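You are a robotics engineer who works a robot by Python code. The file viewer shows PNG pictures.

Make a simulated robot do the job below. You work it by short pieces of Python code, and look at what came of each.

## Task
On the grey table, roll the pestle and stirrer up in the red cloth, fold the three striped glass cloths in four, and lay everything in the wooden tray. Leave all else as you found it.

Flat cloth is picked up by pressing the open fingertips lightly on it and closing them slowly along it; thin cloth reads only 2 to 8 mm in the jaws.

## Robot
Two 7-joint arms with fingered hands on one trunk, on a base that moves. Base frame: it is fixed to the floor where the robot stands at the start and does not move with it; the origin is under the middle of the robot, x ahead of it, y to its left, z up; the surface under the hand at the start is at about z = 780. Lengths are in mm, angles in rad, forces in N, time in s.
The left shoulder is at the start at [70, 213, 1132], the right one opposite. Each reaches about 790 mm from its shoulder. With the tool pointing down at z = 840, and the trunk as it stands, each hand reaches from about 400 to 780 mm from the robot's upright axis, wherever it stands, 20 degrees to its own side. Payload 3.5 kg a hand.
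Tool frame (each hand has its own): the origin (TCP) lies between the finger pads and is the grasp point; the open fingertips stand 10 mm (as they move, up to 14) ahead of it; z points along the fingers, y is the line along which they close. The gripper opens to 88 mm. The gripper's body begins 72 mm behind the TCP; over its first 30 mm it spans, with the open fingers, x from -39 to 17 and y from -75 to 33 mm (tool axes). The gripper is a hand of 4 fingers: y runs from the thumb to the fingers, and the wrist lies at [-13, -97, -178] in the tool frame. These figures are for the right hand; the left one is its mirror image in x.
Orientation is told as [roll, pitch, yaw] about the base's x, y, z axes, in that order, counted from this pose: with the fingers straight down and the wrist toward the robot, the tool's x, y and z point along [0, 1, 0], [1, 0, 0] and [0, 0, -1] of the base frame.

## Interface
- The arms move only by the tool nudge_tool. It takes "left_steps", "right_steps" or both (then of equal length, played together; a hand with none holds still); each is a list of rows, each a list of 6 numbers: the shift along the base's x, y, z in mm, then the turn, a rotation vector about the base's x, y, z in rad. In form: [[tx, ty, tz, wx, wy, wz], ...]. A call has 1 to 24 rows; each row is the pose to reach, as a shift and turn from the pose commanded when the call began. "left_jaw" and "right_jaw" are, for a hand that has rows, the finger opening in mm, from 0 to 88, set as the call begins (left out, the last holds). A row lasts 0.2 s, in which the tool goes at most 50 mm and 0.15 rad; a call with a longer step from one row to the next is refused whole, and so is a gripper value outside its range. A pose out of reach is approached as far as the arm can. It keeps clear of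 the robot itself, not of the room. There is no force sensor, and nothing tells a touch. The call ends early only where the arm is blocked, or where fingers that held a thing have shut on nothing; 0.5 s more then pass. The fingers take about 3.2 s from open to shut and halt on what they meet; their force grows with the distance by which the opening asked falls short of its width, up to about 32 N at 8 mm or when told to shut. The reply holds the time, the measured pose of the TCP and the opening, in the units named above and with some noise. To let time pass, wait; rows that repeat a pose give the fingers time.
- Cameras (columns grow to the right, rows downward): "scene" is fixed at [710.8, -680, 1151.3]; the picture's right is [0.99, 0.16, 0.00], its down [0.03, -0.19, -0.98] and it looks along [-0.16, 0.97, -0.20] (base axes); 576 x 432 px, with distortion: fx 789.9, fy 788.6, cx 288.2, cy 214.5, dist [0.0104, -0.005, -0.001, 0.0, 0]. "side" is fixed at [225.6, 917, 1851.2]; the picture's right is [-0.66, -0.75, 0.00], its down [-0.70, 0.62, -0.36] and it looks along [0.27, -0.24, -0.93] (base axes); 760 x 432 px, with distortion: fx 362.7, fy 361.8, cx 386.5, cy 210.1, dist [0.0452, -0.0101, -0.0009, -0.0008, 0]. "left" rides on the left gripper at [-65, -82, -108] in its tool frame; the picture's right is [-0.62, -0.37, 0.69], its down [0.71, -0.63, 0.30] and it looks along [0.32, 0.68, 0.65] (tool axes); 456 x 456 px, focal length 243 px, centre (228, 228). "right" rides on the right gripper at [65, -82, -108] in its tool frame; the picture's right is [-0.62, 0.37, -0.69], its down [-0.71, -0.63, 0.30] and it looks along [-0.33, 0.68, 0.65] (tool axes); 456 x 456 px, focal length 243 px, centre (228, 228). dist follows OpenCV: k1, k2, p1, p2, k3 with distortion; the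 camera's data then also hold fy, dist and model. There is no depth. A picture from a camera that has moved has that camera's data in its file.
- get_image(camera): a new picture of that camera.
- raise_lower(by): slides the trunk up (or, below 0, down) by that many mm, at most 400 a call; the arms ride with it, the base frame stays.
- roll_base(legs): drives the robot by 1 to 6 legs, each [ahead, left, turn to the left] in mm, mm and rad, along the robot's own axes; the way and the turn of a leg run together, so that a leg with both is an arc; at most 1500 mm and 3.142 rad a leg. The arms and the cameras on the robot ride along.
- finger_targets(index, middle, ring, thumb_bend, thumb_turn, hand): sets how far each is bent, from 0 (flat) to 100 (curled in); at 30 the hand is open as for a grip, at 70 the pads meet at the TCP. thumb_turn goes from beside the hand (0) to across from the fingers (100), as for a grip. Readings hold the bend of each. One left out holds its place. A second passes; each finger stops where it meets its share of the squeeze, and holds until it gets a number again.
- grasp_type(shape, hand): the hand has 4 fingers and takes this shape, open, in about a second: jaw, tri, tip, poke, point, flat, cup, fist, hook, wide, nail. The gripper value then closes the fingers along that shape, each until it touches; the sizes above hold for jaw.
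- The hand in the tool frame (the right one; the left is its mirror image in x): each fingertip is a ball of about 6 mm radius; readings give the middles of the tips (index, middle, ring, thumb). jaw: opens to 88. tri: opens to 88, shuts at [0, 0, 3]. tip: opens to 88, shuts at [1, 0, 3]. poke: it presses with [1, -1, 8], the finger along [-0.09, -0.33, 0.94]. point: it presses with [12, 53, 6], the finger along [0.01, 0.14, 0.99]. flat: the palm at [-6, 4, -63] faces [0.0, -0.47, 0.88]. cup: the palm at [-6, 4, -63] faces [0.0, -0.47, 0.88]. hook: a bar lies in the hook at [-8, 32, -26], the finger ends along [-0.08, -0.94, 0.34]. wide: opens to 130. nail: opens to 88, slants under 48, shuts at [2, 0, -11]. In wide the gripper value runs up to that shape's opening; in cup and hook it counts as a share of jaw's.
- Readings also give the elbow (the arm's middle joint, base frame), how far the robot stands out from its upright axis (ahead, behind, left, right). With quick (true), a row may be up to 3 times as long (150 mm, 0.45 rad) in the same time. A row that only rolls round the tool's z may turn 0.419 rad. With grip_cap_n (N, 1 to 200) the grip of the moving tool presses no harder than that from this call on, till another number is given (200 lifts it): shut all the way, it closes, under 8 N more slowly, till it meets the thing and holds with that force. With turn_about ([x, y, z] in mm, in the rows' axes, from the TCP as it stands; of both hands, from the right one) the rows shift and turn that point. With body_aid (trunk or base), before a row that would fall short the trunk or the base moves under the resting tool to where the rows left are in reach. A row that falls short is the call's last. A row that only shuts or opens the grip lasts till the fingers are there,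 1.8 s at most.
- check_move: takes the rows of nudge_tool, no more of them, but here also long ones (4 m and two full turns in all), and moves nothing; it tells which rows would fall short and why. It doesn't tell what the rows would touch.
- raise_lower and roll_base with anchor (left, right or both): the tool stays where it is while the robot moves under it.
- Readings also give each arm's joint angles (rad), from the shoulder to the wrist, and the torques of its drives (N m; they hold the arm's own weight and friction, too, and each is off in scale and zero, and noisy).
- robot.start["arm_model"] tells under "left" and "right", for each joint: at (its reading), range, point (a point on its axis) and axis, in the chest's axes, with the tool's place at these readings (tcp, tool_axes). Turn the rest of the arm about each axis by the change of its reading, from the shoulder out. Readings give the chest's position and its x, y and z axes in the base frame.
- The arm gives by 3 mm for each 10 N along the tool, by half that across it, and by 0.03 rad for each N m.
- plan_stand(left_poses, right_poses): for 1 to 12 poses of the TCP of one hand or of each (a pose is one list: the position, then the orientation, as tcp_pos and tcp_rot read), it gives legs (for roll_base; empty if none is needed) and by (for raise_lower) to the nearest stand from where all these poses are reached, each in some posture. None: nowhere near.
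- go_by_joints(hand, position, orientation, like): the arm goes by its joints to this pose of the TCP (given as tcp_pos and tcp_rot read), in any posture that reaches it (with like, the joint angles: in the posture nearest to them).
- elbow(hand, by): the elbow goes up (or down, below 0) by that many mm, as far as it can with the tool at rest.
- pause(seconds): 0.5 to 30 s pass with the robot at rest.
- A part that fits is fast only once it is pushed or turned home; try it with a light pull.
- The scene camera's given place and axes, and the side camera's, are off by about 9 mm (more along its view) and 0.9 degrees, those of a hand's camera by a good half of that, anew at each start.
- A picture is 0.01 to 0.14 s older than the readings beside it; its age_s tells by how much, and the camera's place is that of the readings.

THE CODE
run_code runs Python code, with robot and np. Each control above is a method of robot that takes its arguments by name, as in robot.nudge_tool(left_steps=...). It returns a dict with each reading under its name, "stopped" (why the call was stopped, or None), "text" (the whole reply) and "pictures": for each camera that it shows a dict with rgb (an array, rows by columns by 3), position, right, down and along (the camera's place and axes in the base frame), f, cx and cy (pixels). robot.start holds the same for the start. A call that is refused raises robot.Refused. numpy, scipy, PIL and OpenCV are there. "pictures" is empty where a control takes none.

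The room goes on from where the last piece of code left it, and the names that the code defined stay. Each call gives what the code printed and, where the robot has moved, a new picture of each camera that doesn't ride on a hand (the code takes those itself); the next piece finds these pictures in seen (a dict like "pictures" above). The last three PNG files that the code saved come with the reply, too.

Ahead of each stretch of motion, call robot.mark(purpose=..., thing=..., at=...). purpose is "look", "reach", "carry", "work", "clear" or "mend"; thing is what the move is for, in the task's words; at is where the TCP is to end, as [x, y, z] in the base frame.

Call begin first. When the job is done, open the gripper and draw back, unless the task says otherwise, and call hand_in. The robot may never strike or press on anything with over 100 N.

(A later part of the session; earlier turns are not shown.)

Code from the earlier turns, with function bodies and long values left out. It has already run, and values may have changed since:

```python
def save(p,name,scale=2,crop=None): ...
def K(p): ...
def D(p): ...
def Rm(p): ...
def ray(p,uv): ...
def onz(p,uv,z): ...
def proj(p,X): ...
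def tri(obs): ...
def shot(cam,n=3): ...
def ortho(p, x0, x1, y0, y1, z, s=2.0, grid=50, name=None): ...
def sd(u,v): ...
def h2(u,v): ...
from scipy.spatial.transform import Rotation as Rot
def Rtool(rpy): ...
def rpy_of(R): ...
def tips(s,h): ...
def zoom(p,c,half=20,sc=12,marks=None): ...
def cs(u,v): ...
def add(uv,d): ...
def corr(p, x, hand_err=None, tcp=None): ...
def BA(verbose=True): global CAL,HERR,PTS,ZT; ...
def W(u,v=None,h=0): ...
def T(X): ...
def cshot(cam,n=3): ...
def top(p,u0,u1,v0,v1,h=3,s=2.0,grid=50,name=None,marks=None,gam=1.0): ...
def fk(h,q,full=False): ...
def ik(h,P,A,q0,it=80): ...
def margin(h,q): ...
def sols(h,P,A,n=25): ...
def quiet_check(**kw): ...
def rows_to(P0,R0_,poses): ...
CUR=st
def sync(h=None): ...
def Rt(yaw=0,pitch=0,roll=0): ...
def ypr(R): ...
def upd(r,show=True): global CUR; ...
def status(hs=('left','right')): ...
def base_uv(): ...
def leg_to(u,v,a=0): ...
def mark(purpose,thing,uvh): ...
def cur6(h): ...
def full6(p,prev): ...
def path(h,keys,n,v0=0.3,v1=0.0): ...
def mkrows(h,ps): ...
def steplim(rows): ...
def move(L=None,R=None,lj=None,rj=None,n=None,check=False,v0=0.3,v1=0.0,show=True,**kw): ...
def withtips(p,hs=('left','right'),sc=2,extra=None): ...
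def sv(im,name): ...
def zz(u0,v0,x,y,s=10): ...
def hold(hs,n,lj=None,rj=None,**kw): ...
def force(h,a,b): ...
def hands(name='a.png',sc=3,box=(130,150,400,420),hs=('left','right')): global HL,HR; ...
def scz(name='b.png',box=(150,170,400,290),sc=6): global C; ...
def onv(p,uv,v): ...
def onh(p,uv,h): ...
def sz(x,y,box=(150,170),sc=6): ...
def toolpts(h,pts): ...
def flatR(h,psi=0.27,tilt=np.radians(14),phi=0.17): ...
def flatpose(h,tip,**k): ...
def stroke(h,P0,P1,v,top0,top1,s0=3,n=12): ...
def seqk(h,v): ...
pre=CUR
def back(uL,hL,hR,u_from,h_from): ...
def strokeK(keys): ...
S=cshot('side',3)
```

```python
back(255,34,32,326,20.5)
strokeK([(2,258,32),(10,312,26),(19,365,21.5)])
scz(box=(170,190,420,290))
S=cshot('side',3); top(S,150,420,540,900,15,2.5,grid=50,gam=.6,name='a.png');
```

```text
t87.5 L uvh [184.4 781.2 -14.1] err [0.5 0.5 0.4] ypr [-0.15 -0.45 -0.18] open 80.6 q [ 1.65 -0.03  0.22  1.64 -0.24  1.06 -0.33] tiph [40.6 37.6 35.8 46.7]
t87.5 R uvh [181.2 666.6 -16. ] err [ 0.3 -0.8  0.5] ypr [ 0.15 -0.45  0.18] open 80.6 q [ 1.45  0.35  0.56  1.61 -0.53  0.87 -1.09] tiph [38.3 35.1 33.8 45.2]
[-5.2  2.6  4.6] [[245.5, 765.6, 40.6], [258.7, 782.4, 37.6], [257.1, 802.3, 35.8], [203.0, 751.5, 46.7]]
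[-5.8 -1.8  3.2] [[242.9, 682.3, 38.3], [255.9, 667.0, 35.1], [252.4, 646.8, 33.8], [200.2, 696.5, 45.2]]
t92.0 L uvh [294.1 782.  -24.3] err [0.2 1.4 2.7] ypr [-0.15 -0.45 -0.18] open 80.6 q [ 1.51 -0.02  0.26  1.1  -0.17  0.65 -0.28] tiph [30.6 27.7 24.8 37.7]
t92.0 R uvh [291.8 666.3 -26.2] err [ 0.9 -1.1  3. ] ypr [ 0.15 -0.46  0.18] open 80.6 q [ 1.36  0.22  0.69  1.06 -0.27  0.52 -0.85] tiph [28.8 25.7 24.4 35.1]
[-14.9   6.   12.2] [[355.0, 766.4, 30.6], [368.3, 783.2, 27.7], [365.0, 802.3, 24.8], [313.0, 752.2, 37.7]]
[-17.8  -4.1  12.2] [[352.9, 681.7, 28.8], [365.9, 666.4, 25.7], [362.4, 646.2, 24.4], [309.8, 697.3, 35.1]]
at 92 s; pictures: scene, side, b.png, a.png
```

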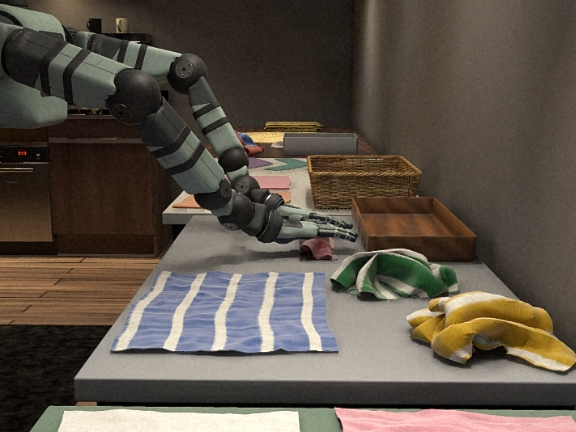

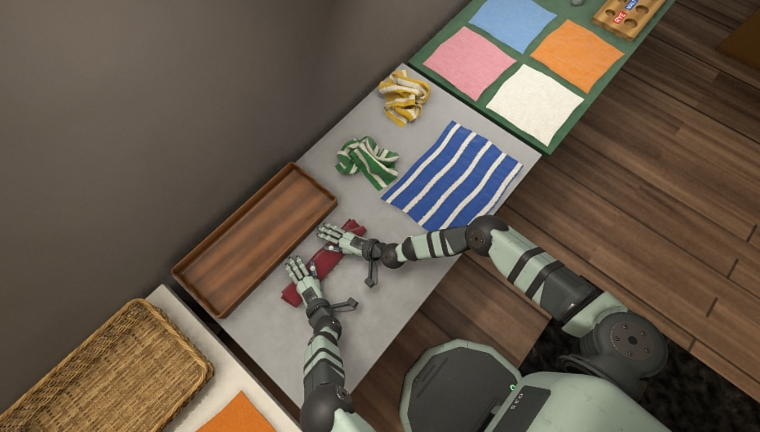

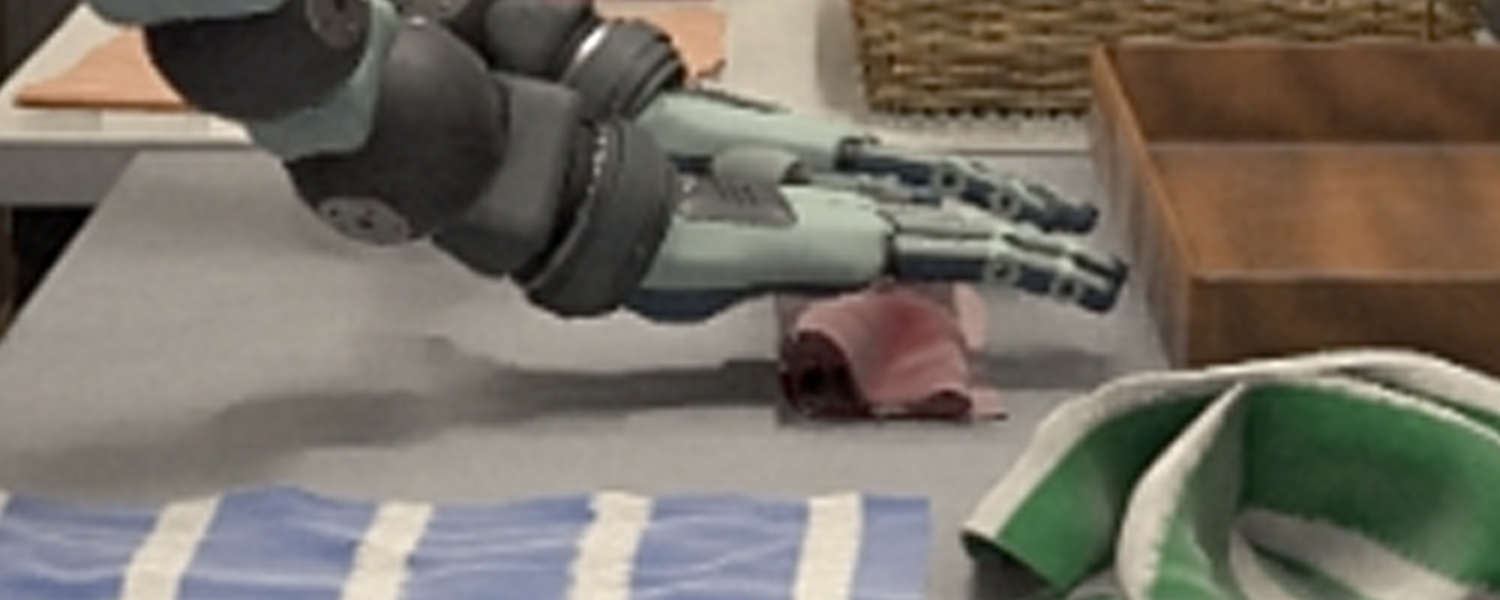

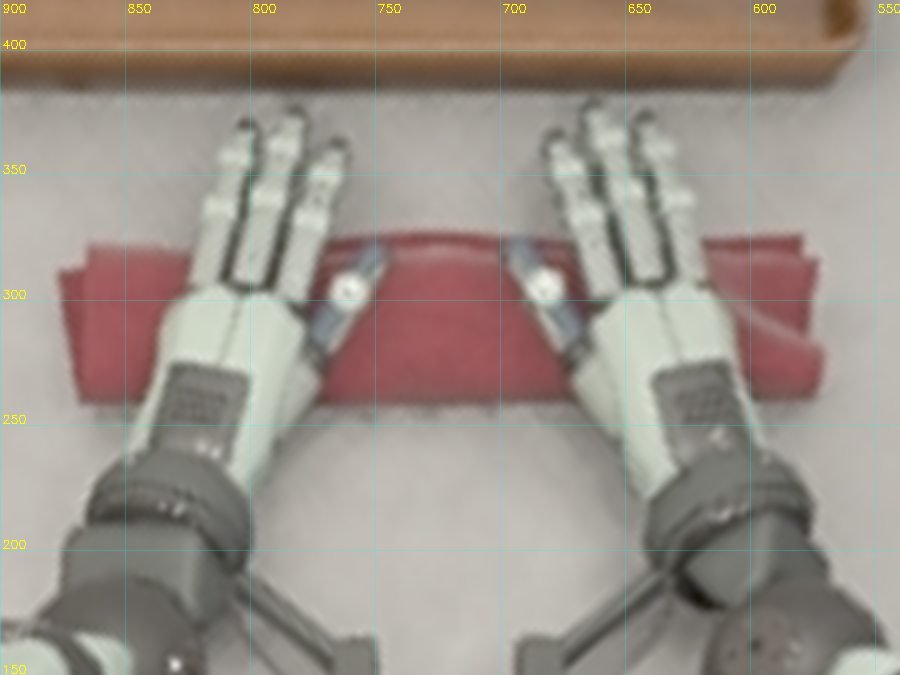

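```python
back(301,35,33,365,21.5)
strokeK([(2,304,33),(7,335,29),(13,366,26)])
mark('clear','red cloth',(200,780,90))
move([(3,flatpose('left',(362,800,46))),(10,flatpose('left',(300,815,110)))],[(3,flatpose('right',(359,648,44))),(10,flatpose('right',(297,600,110)))])
scz(box=(170,190,420,290))
S=cshot('side',3); top(S,150,420,540,900,15,2.5,grid=50,gam=.6,name='a.png');
```

```text
t95.3 L uvh [230.2 780.5 -13.9] err [ 0.3 -0.2 -0.4] ypr [-0.15 -0.44 -0.18] open 80.6 q [ 1.63 -0.01  0.24  1.47 -0.19  0.9  -0.31] tiph [40.6 37.7 35.7 47. ]
t95.3 R uvh [227.4 667.1 -16.1] err [ 0.5 -0.2 -0.6] ypr [ 0.15 -0.45  0.18] open 80.6 q [ 1.44  0.32  0.64  1.44 -0.38  0.74 -0.98] tiph [38.2 35.  33.3 46. ]
[-10.1   4.6   6.5] [[291.5, 764.9, 40.6], [304.7, 781.7, 37.7], [301.7, 801.5, 35.7], [250.9, 750.4, 47.0]]
[-7.5 -1.8  2.6] [[289.1, 682.9, 38.2], [302.1, 667.5, 35.0], [298.6, 647.0, 33.3], [245.8, 696.6, 46.0]]
t99.4 L uvh [295.8 780.8 -21.4] err [0.9 0.1 1.1] ypr [-0.15 -0.45 -0.19] open 80.6 q [ 1.52 -0.03  0.25  1.1  -0.16  0.65 -0.26] tiph [33.3 30.3 28.3 39.6]
t99.4 R uvh [292.6 666.6 -24.7] err [ 0.7 -0.8 -0. ] ypr [ 0.15 -0.46  0.18] open 80.6 q [ 1.36  0.22  0.69  1.06 -0.27  0.51 -0.86] tiph [29.9 26.8 24.6 37.5]
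[-15.9   5.9   8.3] [[356.9, 765.3, 33.3], [370.1, 782.1, 30.3], [367.2, 801.9, 28.3], [316.4, 750.8, 39.6]]
[-11.7  -2.5   4.3] [[353.9, 682.3, 29.9], [366.9, 666.9, 26.8], [361.9, 647.1, 24.6], [310.6, 696.0, 37.5]]
t102.4 L uvh [229.5 795.6  61.9] err [ 0.6 -0.   0.4] ypr [-0.15 -0.44 -0.18] open 80.6 q [ 1.88  0.07  0.27  1.71 -0.17  0.88 -0.31] tiph [116.3 113.3 111.4 122.7]
t102.4 R uvh [225.9 618.9  61.1] err [-0.  -0.4 -0.4] ypr [ 0.16 -0.45  0.18] open 80.6 q [ 1.68  0.53  0.62  1.71 -0.32  0.69 -1.02] tiph [115.4 112.2 110.1 123.2]
at 102 s; pictures: scene, side, b.png, a.png
```

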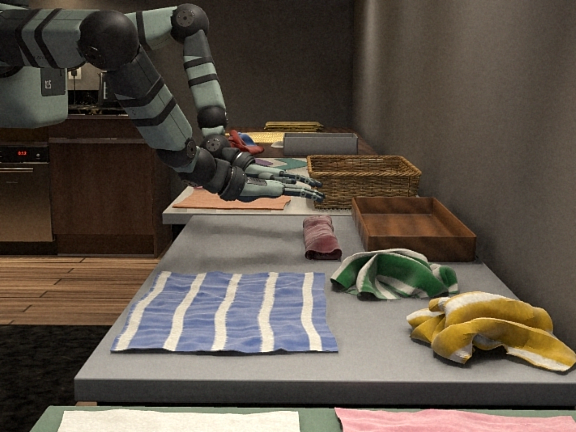

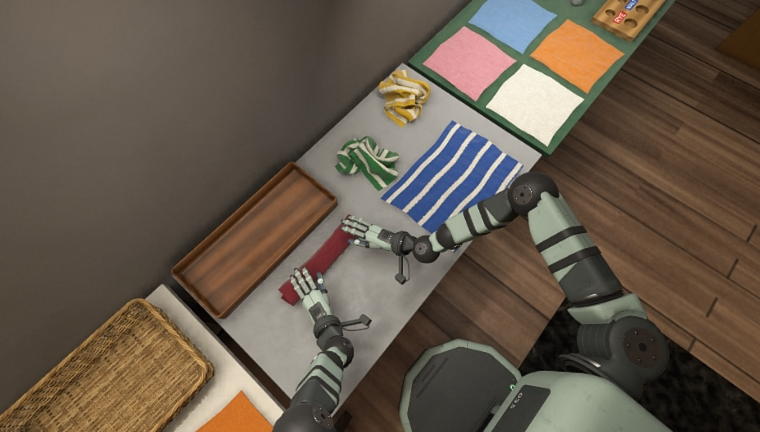

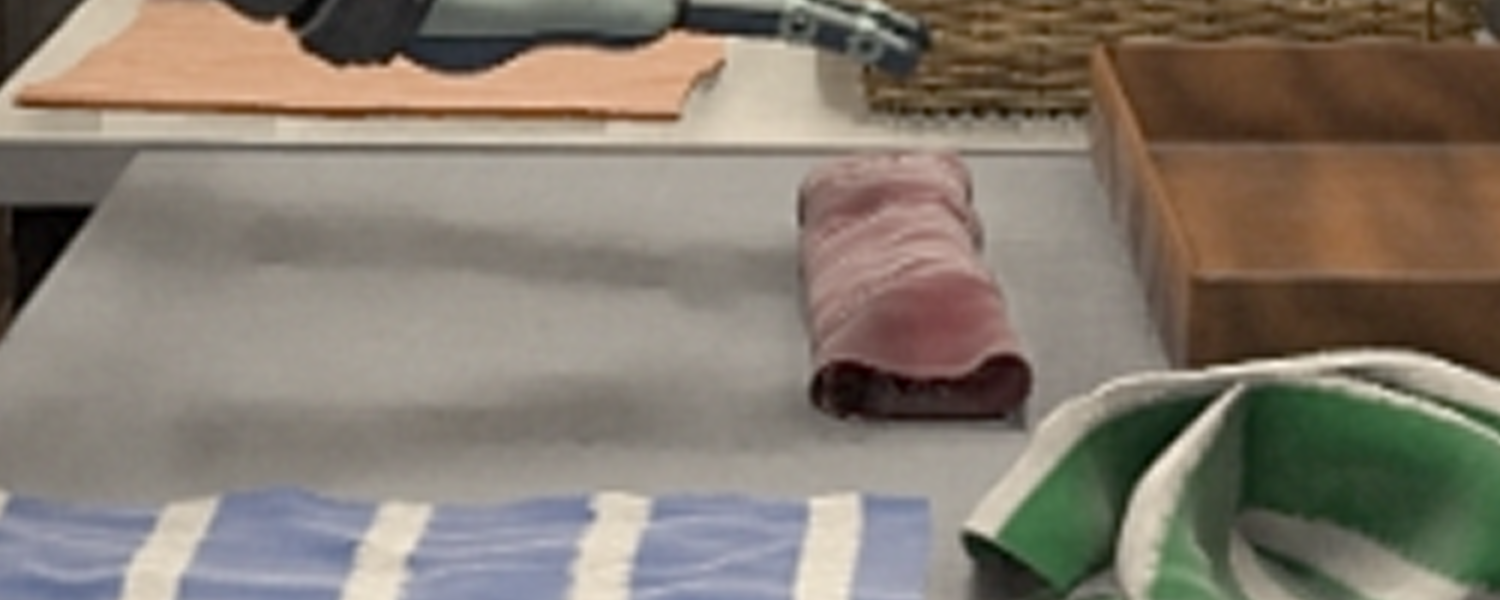

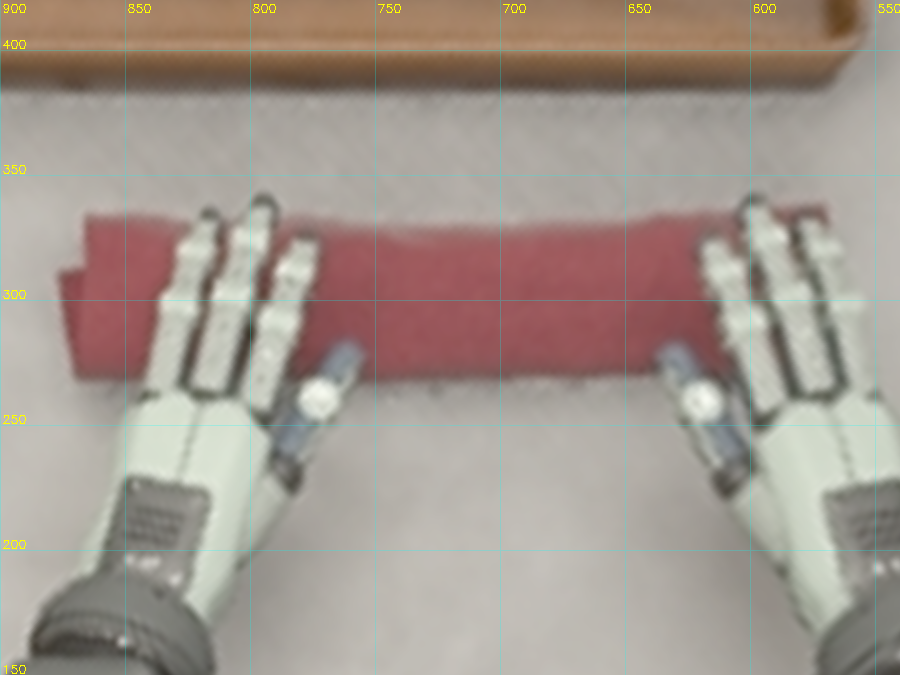

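```python
def vcheck(base,L=None,R=None):
    # base=(u,v,dz): where the robot would stand; poses in the table frame
    b,a,cz=base_uv(); Rb=Rot.from_euler('z',a).as_matrix(); out={}
    for h,ps in(('left',L),('right',R)):
        if ps is None: continue
        q=[]
        for p in ps:
            p=full6(p,np.zeros(6)); d=Rb@(p[:3]-[base[0],base[1],base[2]])+[b[0],b[1],0]
            q.append(np.concatenate([d,[p[3]+a,p[4],p[5]]]))
        out[h+'_steps']=mkrows(h,q)
    return quiet_check(**out)
sync(); H=np.pi/2
for bu in (-290,-330):
  for far in('left','right'):
    ul,ur=(278,38) if far=='left' else (38,278)
    def sq(u,y,pt): return [(u,270,70,y),(u,270,8,y),(u,270,120,y),(u,190,215,y),(u,290,120,y,pt/2),(u,400,20,y,pt),(u,440,40,y,pt)]
    L=[(200,420,90,-.7)]+sq(ul,-H,-.3); R=[(200,150,90,.7)]+sq(ur,H,.3)
    L+=[(160,420,80,-.7),(160,375,8,-.25),(160,375,160,-.25),(280,375,150,-.25),(130,375,20,-.25,-.3)]
    R+=[(160,230,80,.7),(160,225,8,.25),(160,225,160,.25),(280,225,150,.25),(130,225,20,.25,-.3)]
    print(bu,far,vcheck((bu,290,0),L,R))
```

```text
-290 left every row is in reach
-290 right right hand would fall short: row 7, 8 (row 7: joint 2 at its end (1 is at the shoulder); short by 24.0 mm and 0.017 rad; another posture of the arm reaches the last pose; with body_aid the robot looks for a place from which the rows are in reach)
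-330 left left hand would fall short: row 3, 7, 8 (row 3: the arm is stretched; short by 32.0 mm and 0.0 rad; another posture of the arm reaches the last pose; with body_aid the robot looks for a place from which the rows are in reach)
-330 right right hand would fall short: row 7, 8, 9 (row 7: the arm is stretched; short by 93.0 mm and 0.105 rad; another posture of the arm reaches the last pose; with body_aid the robot looks for a place from which the rows are in reach)
at 102 s; pictures: scene, side
```

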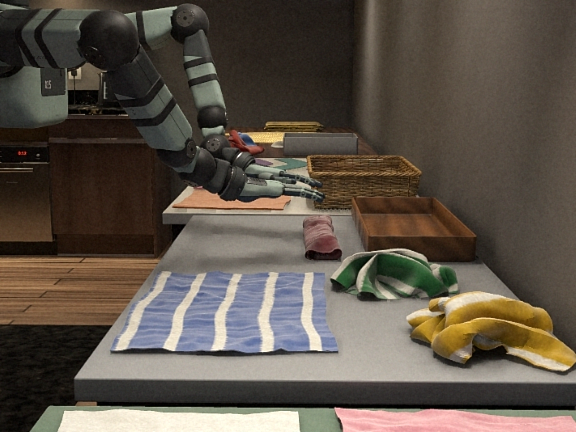

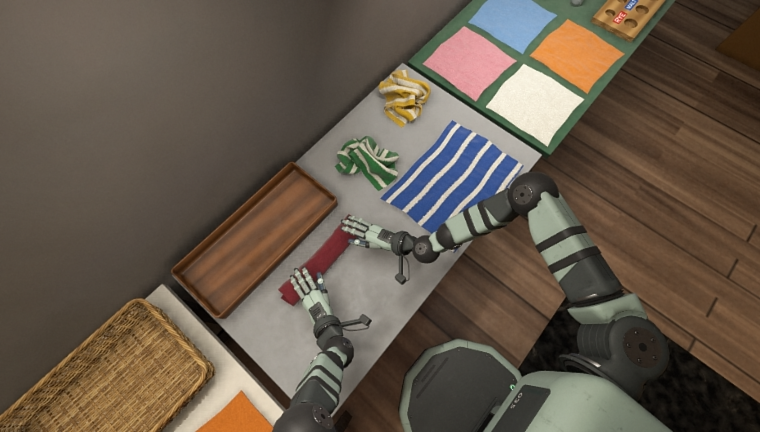

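```python
mark('reach','blue striped glass cloth',(278,271,8))
upd(robot.roll_base(legs=[leg_to(-282,290)]),False); print(base_uv(),CUR['chest axes'][0])
upd(robot.grasp_type(shape='jaw',hand='left'),False); upd(robot.grasp_type(shape='jaw',hand='right'),False); sync(); status()
Lk=[(7,(300,345,95,-0.75,-.15,0)),(16,(278,271,45,-H,-0.02,0))]
Rk=[(7,(170,170,85,0.7,-.15,0)),(16,(38,266,45,H,-0.02,0))]
move(Lk,Rk,check=True)
```

```text
(array([-284.2,  284. ]), -0.003, 1191.4) [0.9909, 0.1348, -0.0041]
t107.7 L uvh [330.4 349.9  60.4] err [0. 0. 0.] ypr [-0.12 -0.44 -0.18] open 80.9 q [ 1.84  0.06  0.27  1.62 -0.16  0.81 -0.3 ] tiph [80.6 76.6 79.3 38.6]
t107.7 R uvh [332.6 173.8  60.1] err [0. 0. 0.] ypr [ 0.19 -0.45  0.18] open 81.5 q [ 1.65  0.5   0.64  1.61 -0.28  0.64 -0.97] tiph [80.9 78.5 82.6 39. ]
[(np.float64(14.8), np.float64(0.122)), (np.float64(29.1), np.float64(0.13))] every row is in reach
at 108 s; pictures: scene, side
```

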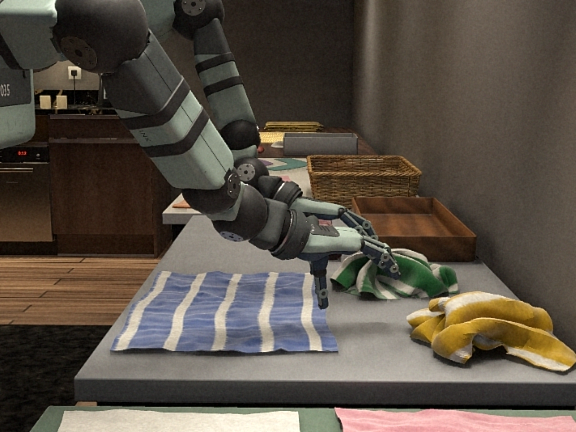

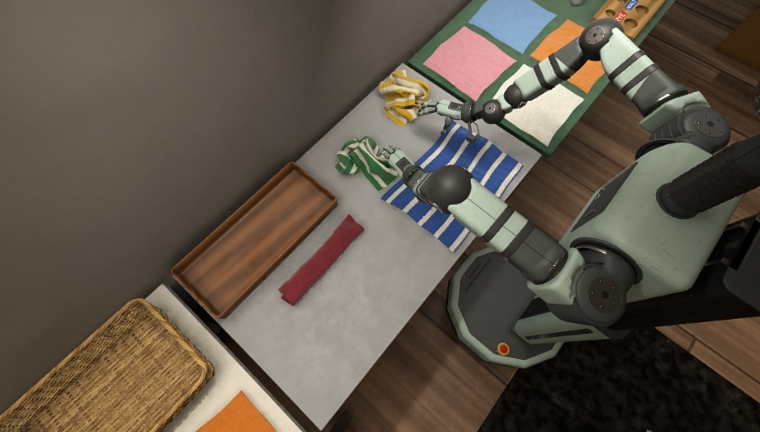

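```python
G_L=cshot('left',3);G_R=cshot('right',3)
move(Lk,Rk,lj=44,rj=44)
hands(sc=2,box=(0,0,456,456))
S=cshot('side',3)
sv(np.hstack([top(HL,-10,340,50,490,3,1.8,gam=.8),top(HR,-10,340,50,490,3,1.8,gam=.8)]),'b.png')
```

```text
t118.5 L uvh [278.5 270.9  46.2] err [ 0.5 -0.1  1.2] ypr [-1.56 -0.02 -0.  ] open 43.1 q [ 1.68 -0.12  0.07  0.89 -0.74 -0.56 -0.96] tiph [43.5 44.1 46.8 42.4]
t118.5 R uvh [ 39.1 265.5  45.7] err [ 1.1 -0.5  0.7] ypr [ 1.57 -0.02  0.  ] open 43.1 q [ 1.91  0.31  0.54  2.17 -0.06  0.16 -1.66] tiph [42.4 43.6 46.1 43.3]
at 119 s; pictures: scene, side, a.png, b.png
```

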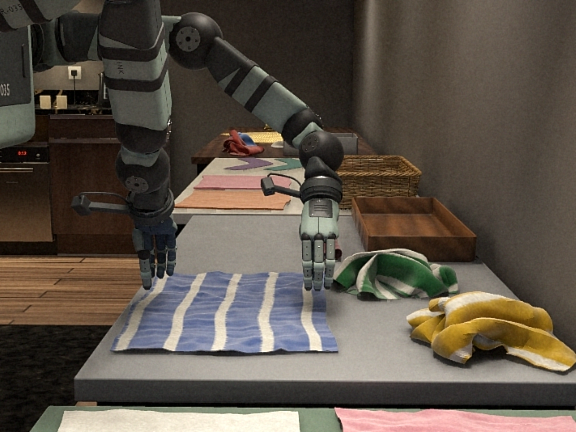

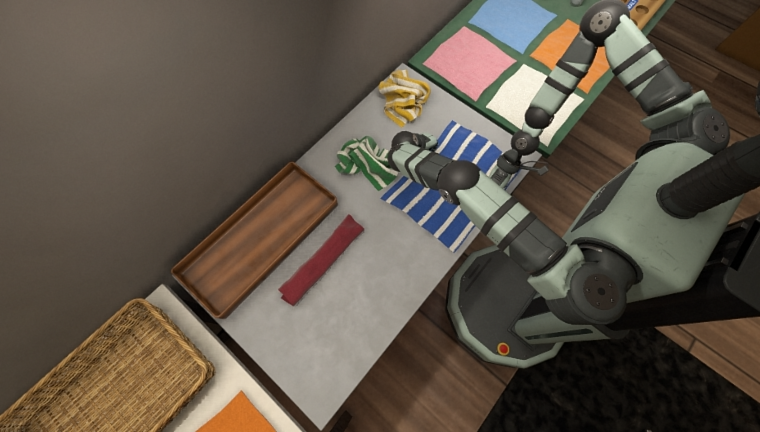

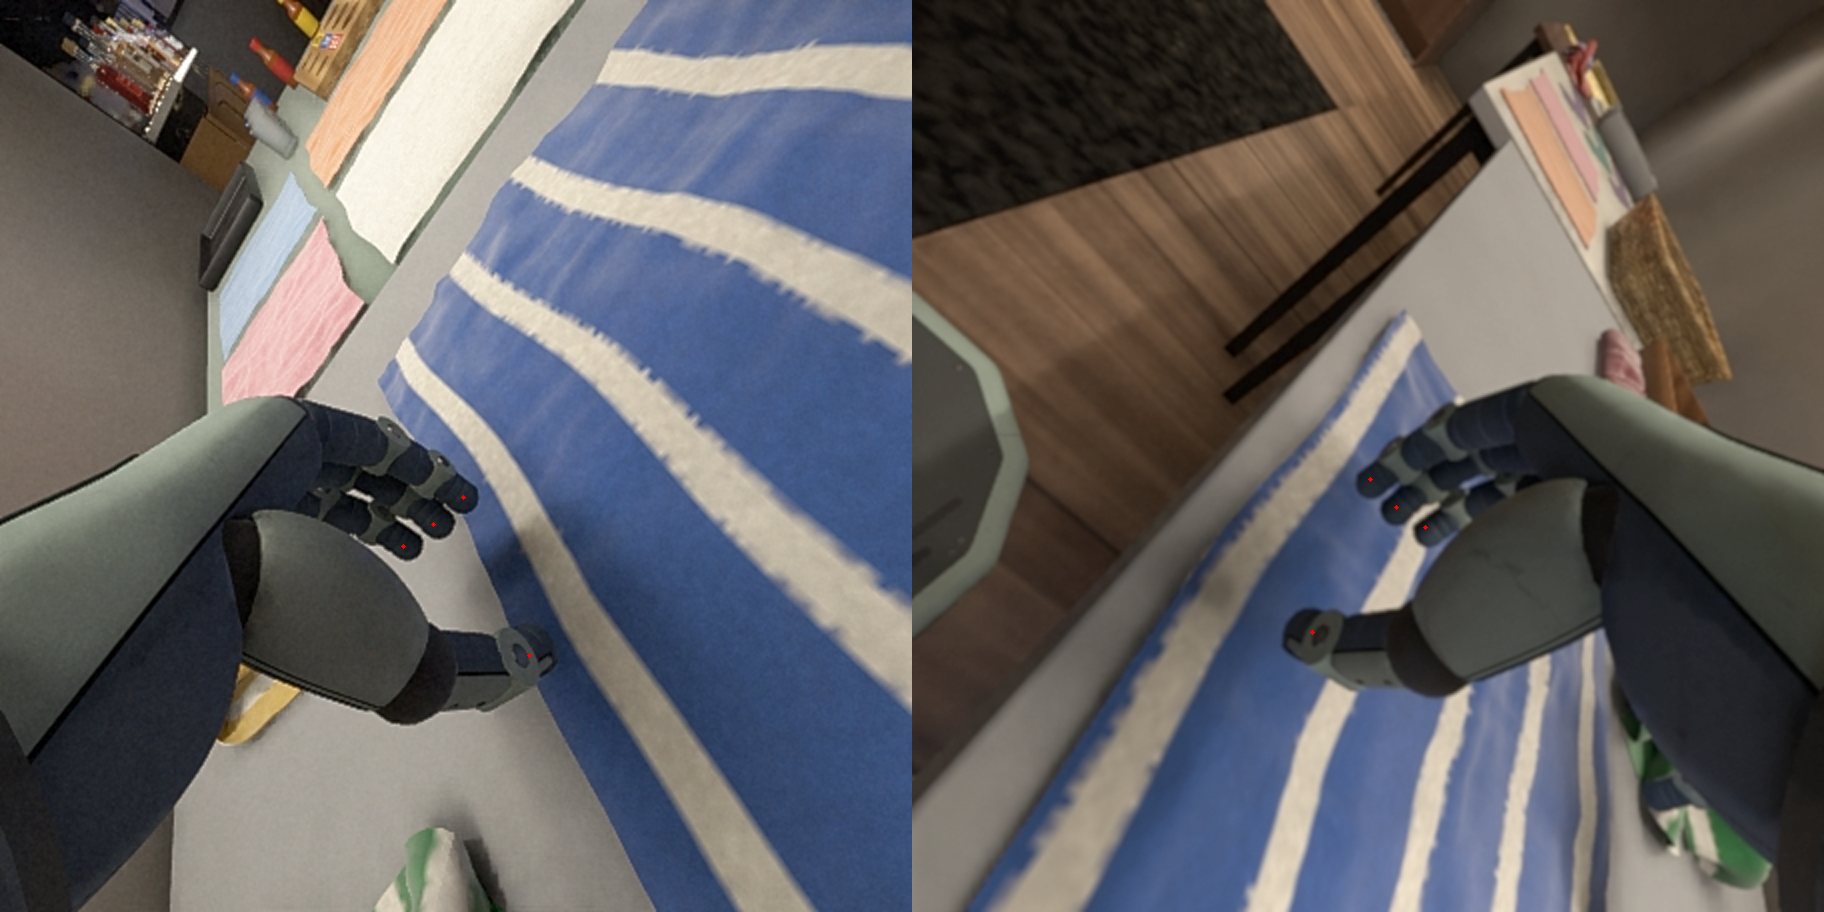

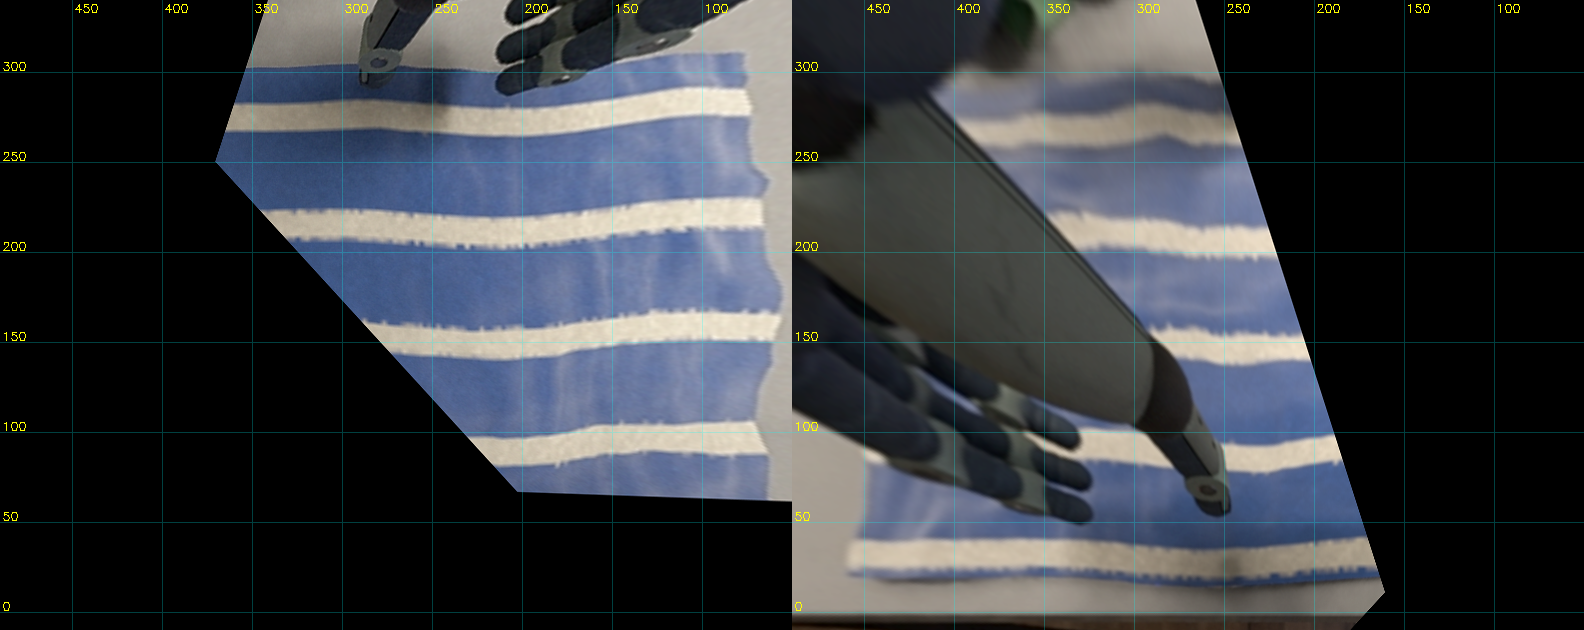

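```python
sync(); pre=CUR
move([(7,(281,269,7.5))],[(7,(35,267,6.5))])
for h in('left','right'): print(force(h,pre,CUR)[0],CUR[h+'_fingertips'])
```

```text
t120.4 L uvh [281.4 268.9  12.7] err [ 0.4 -0.1  5.2] ypr [-1.57 -0.02 -0.  ] open 43.7 q [ 1.54 -0.12  0.09  0.71 -0.7  -0.61 -0.98] tiph [ 9.9 10.5 13.3  9.6]
t120.4 R uvh [ 34.2 267.9   8.9] err [-0.8  0.9  2.4] ypr [ 1.57 -0.02 -0.  ] open 43.7 q [ 1.78  0.28  0.52  2.09 -0.1   0.19 -1.72] tiph [5.6 6.8 9.4 5.8]
[-2.   0.5  9.8] [[-5.4, 26.8, 3.2], [10.2, 28.3, 2.6], [23.6, 29.3, -0.2], [-1.4, -27.5, 2.7]]
[ 0.4 -0.1  4.1] [[5.2, 28.4, 3.9], [-8.8, 27.6, 2.7], [-22.2, 29.5, 0.2], [-0.5, -28.9, 2.5]]
at 120 s; pictures: scene, side
```

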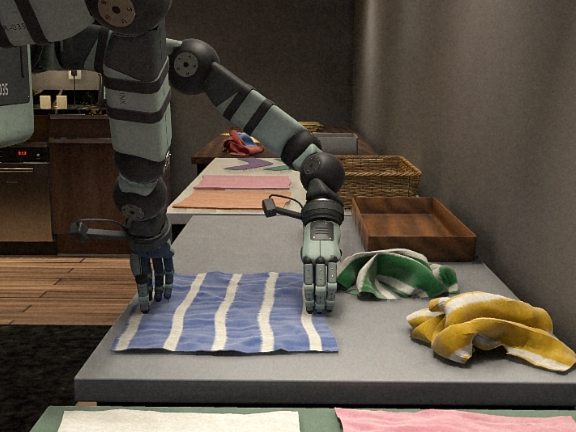

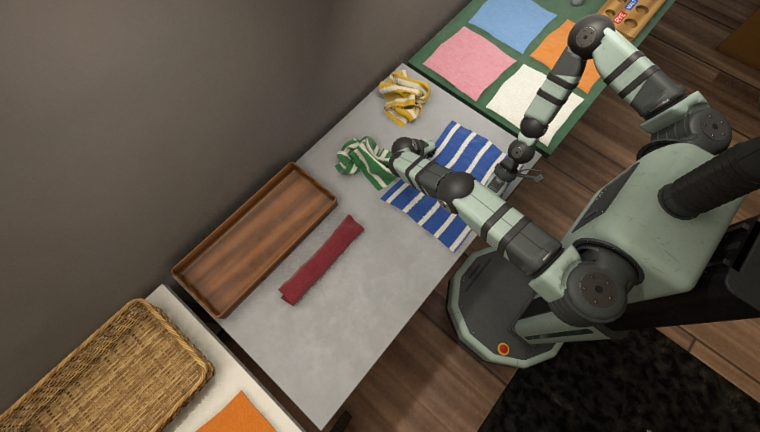

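```python
mark('work','blue striped glass cloth',(281,269,200))
move([(1,(281,269,9.7))],[(1,(35,267,6.2))],lj=0,rj=0,n=10,grip_cap_n=25)
for h in('left','right'): print(force(h,pre,CUR)[0],CUR[h+'_fingertips'])
hands(sc=2,box=(60,60,456,456))
S=cshot('side',2); top(S,-20,360,30,520,3,1.8,name='b.png');
```

```text
t122.9 L uvh [281.9 269.2  13. ] err [0.9 0.2 3.3] ypr [-1.56 -0.02 -0.  ] open 0.0 q [ 1.54 -0.12  0.1   0.72 -0.7  -0.61 -0.98] tiph [ 9.9 12.  12.5 10. ]
t122.9 R uvh [ 34.5 268.2   8.7] err [-0.5  1.2  2.5] ypr [ 1.57 -0.02 -0.  ] open 0.0 q [ 1.78  0.28  0.52  2.1  -0.1   0.19 -1.72] tiph [8.7 5.4 9.2 6. ]
[-0.3  1.   6.8] [[-4.8, 1.0, 3.1], [9.1, -3.7, 0.9], [22.8, -1.5, 0.4], [-1.3, -9.9, 2.8]]
[ 0.2 -0.1  5.2] [[3.8, -5.1, -0.1], [-8.5, 0.0, 3.3], [-22.4, -1.0, -0.5], [-1.8, -7.0, 2.5]]
at 123 s; pictures: scene, side, a.png, b.png
```

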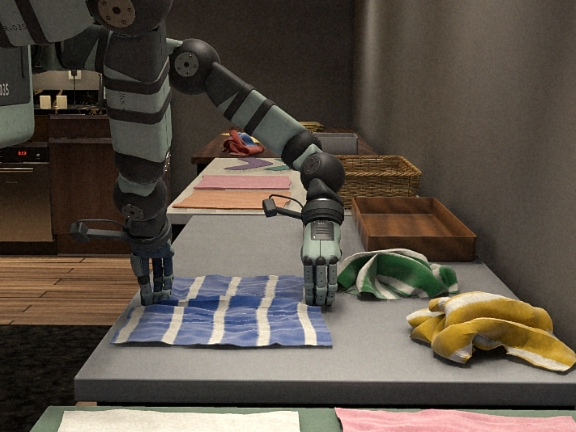

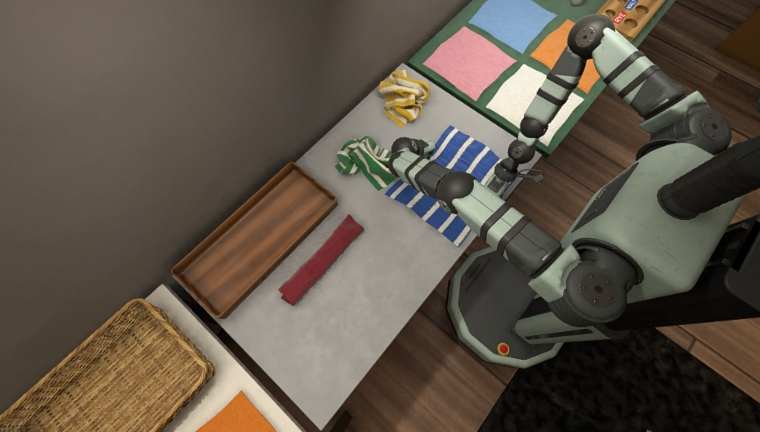

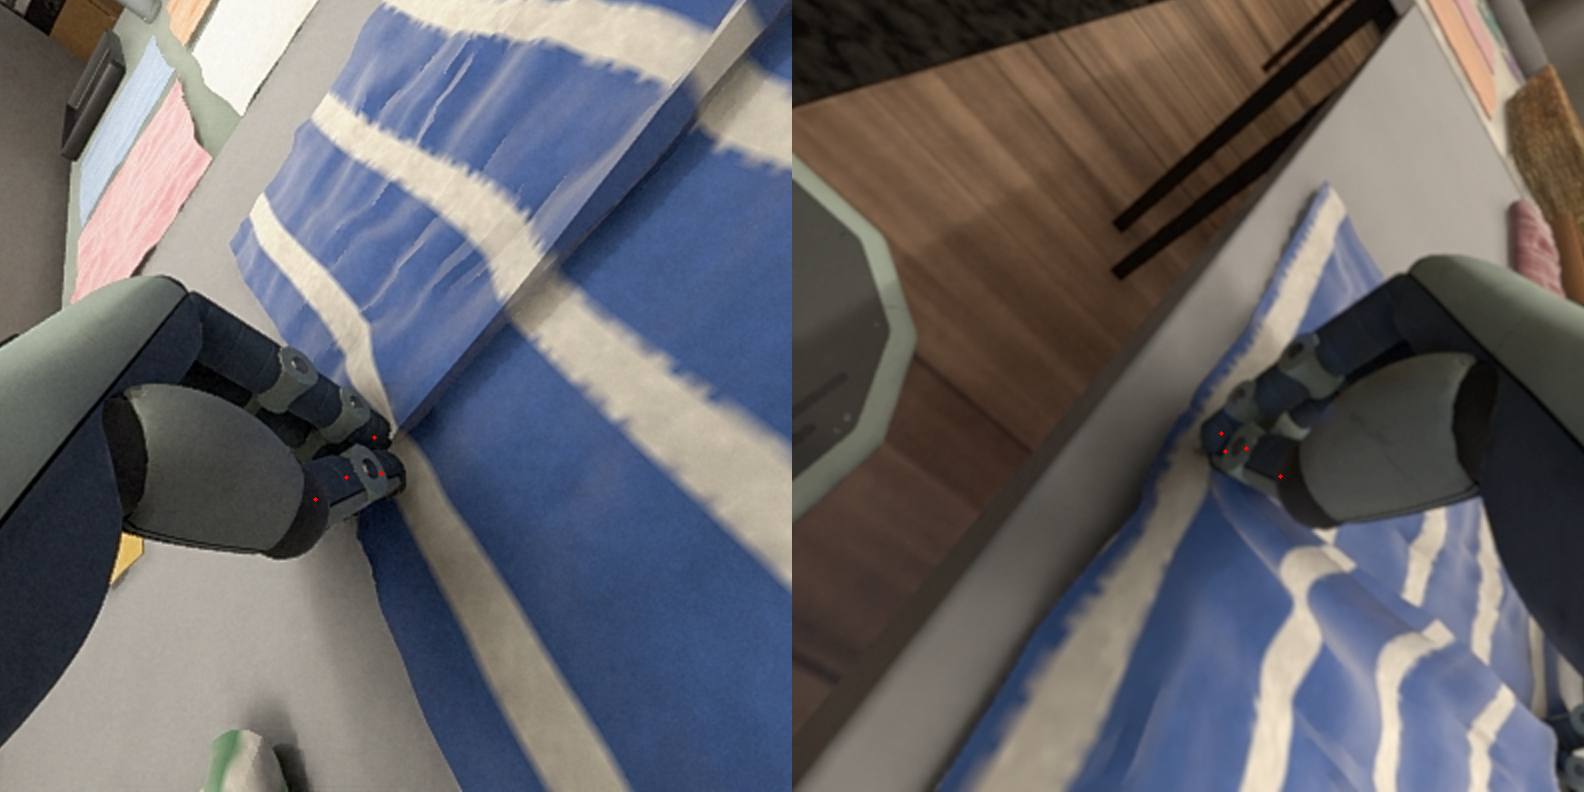

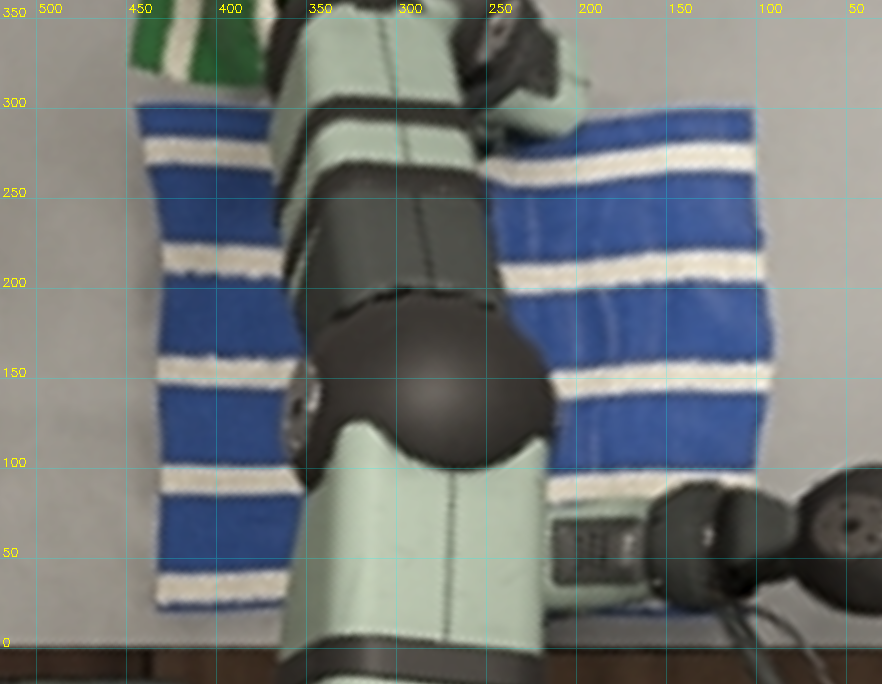

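```python
Lk=[(4,(280,268,45)),(11,(275,235,150)),(17,(272,185,205))]
Rk=[(4,(33.5,268,41)),(11,(28.5,242,146)),(17,(25.5,194,201))]
move(Lk,Rk)
print(CUR['left_fingertips'],CUR['right_fingertips'])
hands(sc=1.5,box=(0,0,456,456)); scz(box=(80,120,420,380),sc=3)
```

```text
t127.0 L uvh [272.  184.  204.4] err [-0.  -1.  -0.6] ypr [-1.57 -0.02 -0.01] open 0.0 q [ 2.01 -0.24  0.22  0.94 -0.73 -0.7  -0.7 ] tiph [200.7 205.1 203.8 203.4]
t127.0 R uvh [ 25.5 193.6 200.8] err [-0.  -0.4 -0.2] ypr [ 1.57 -0.02 -0.  ] open 0.0 q [ 2.57  0.64  0.45  2.47  0.1  -0.22 -1.52] tiph [201.3 195.4 201.3 200.9]
[[-5.7, 2.4, 3.8], [9.6, -6.5, -0.9], [22.8, -1.5, 0.4], [-0.1, -3.6, 0.9]] [[4.7, -5.0, -0.6], [-9.4, 2.6, 5.5], [-22.4, -1.0, -0.5], [-2.6, -1.2, -0.1]]
at 129 s; pictures: scene, side, a.png, b.png
```

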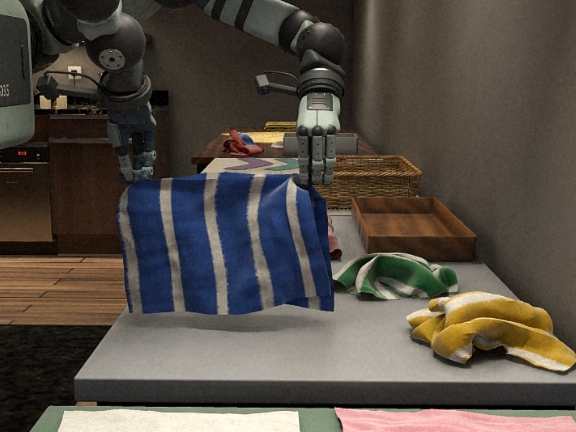

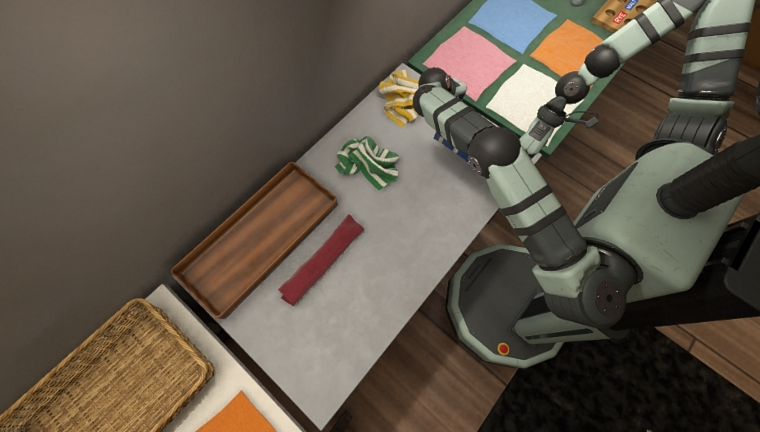

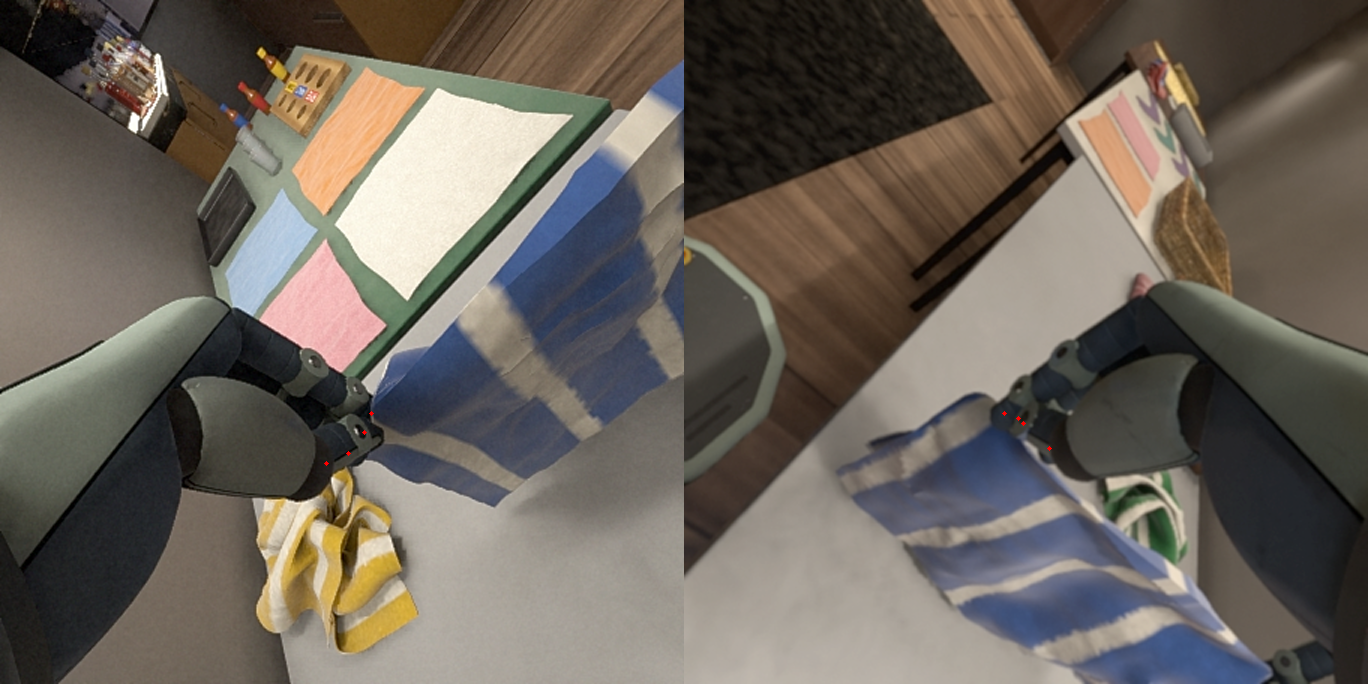

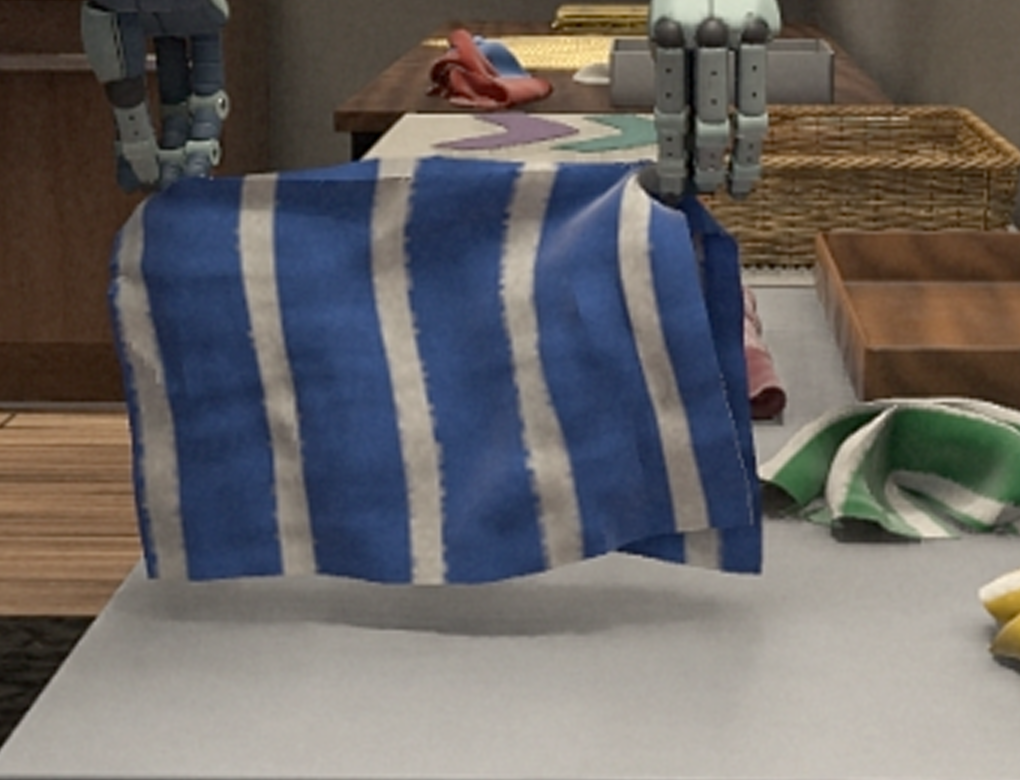

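```python
mark('work','blue striped glass cloth',(272,400,22))
def both(keys,dl,dr):
    return [(t,tuple(np.add(p,dl))) for t,p in keys],[(t,tuple(np.add(p,dr))) for t,p in keys]
Lk=[(4,(272,213,181,-H,-.02)),(11,(272,292,112,-H,-.12)),(17,(272,362,50,-H,-.25)),(22,(272,402,24,-H,-.3))]
Rk=[(4,(25.5,222,177,H,0)),(11,(25.5,301,108,H,.12)),(17,(25.5,371,46,H,.25)),(22,(25.5,411,20,H,.3))]
move(Lk,Rk,check=True)
move(Lk,Rk)
print(CUR['left_fingertips'],CUR['right_fingertips'])
hands(sc=1.5,box=(0,0,456,456)); scz(box=(80,220,420,380),sc=4)
```

```text
[(np.float64(16.8), np.float64(0.025)), (np.float64(16.8), np.float64(0.024))] every row is in reach
t134.2 L uvh [271.8 402.4  23.3] err [-0.2  0.4 -0.7] ypr [-1.57 -0.3  -0.  ] open 0.0 q [ 1.41  0.3   0.27  0.65 -1.05 -0.78 -1.11] tiph [20.4 22.2 22.4 21.4]
t134.2 R uvh [ 24.9 411.3  20.6] err [-0.6  0.3  0.6] ypr [1.58 0.3  0.  ] open 0.0 q [ 1.79 -0.3   0.92  1.71  0.52  0.02 -1.15] tiph [22.7 14.6 21.3 21. ]
[[-5.7, 2.4, 3.8], [9.6, -6.5, -0.9], [22.8, -1.5, 0.4], [-0.1, -3.6, 0.9]] [[4.7, -5.0, -0.6], [-9.4, 2.6, 5.5], [-22.4, -1.0, -0.5], [-2.6, -1.2, -0.1]]
at 134 s; pictures: scene, side, a.png, b.png
```

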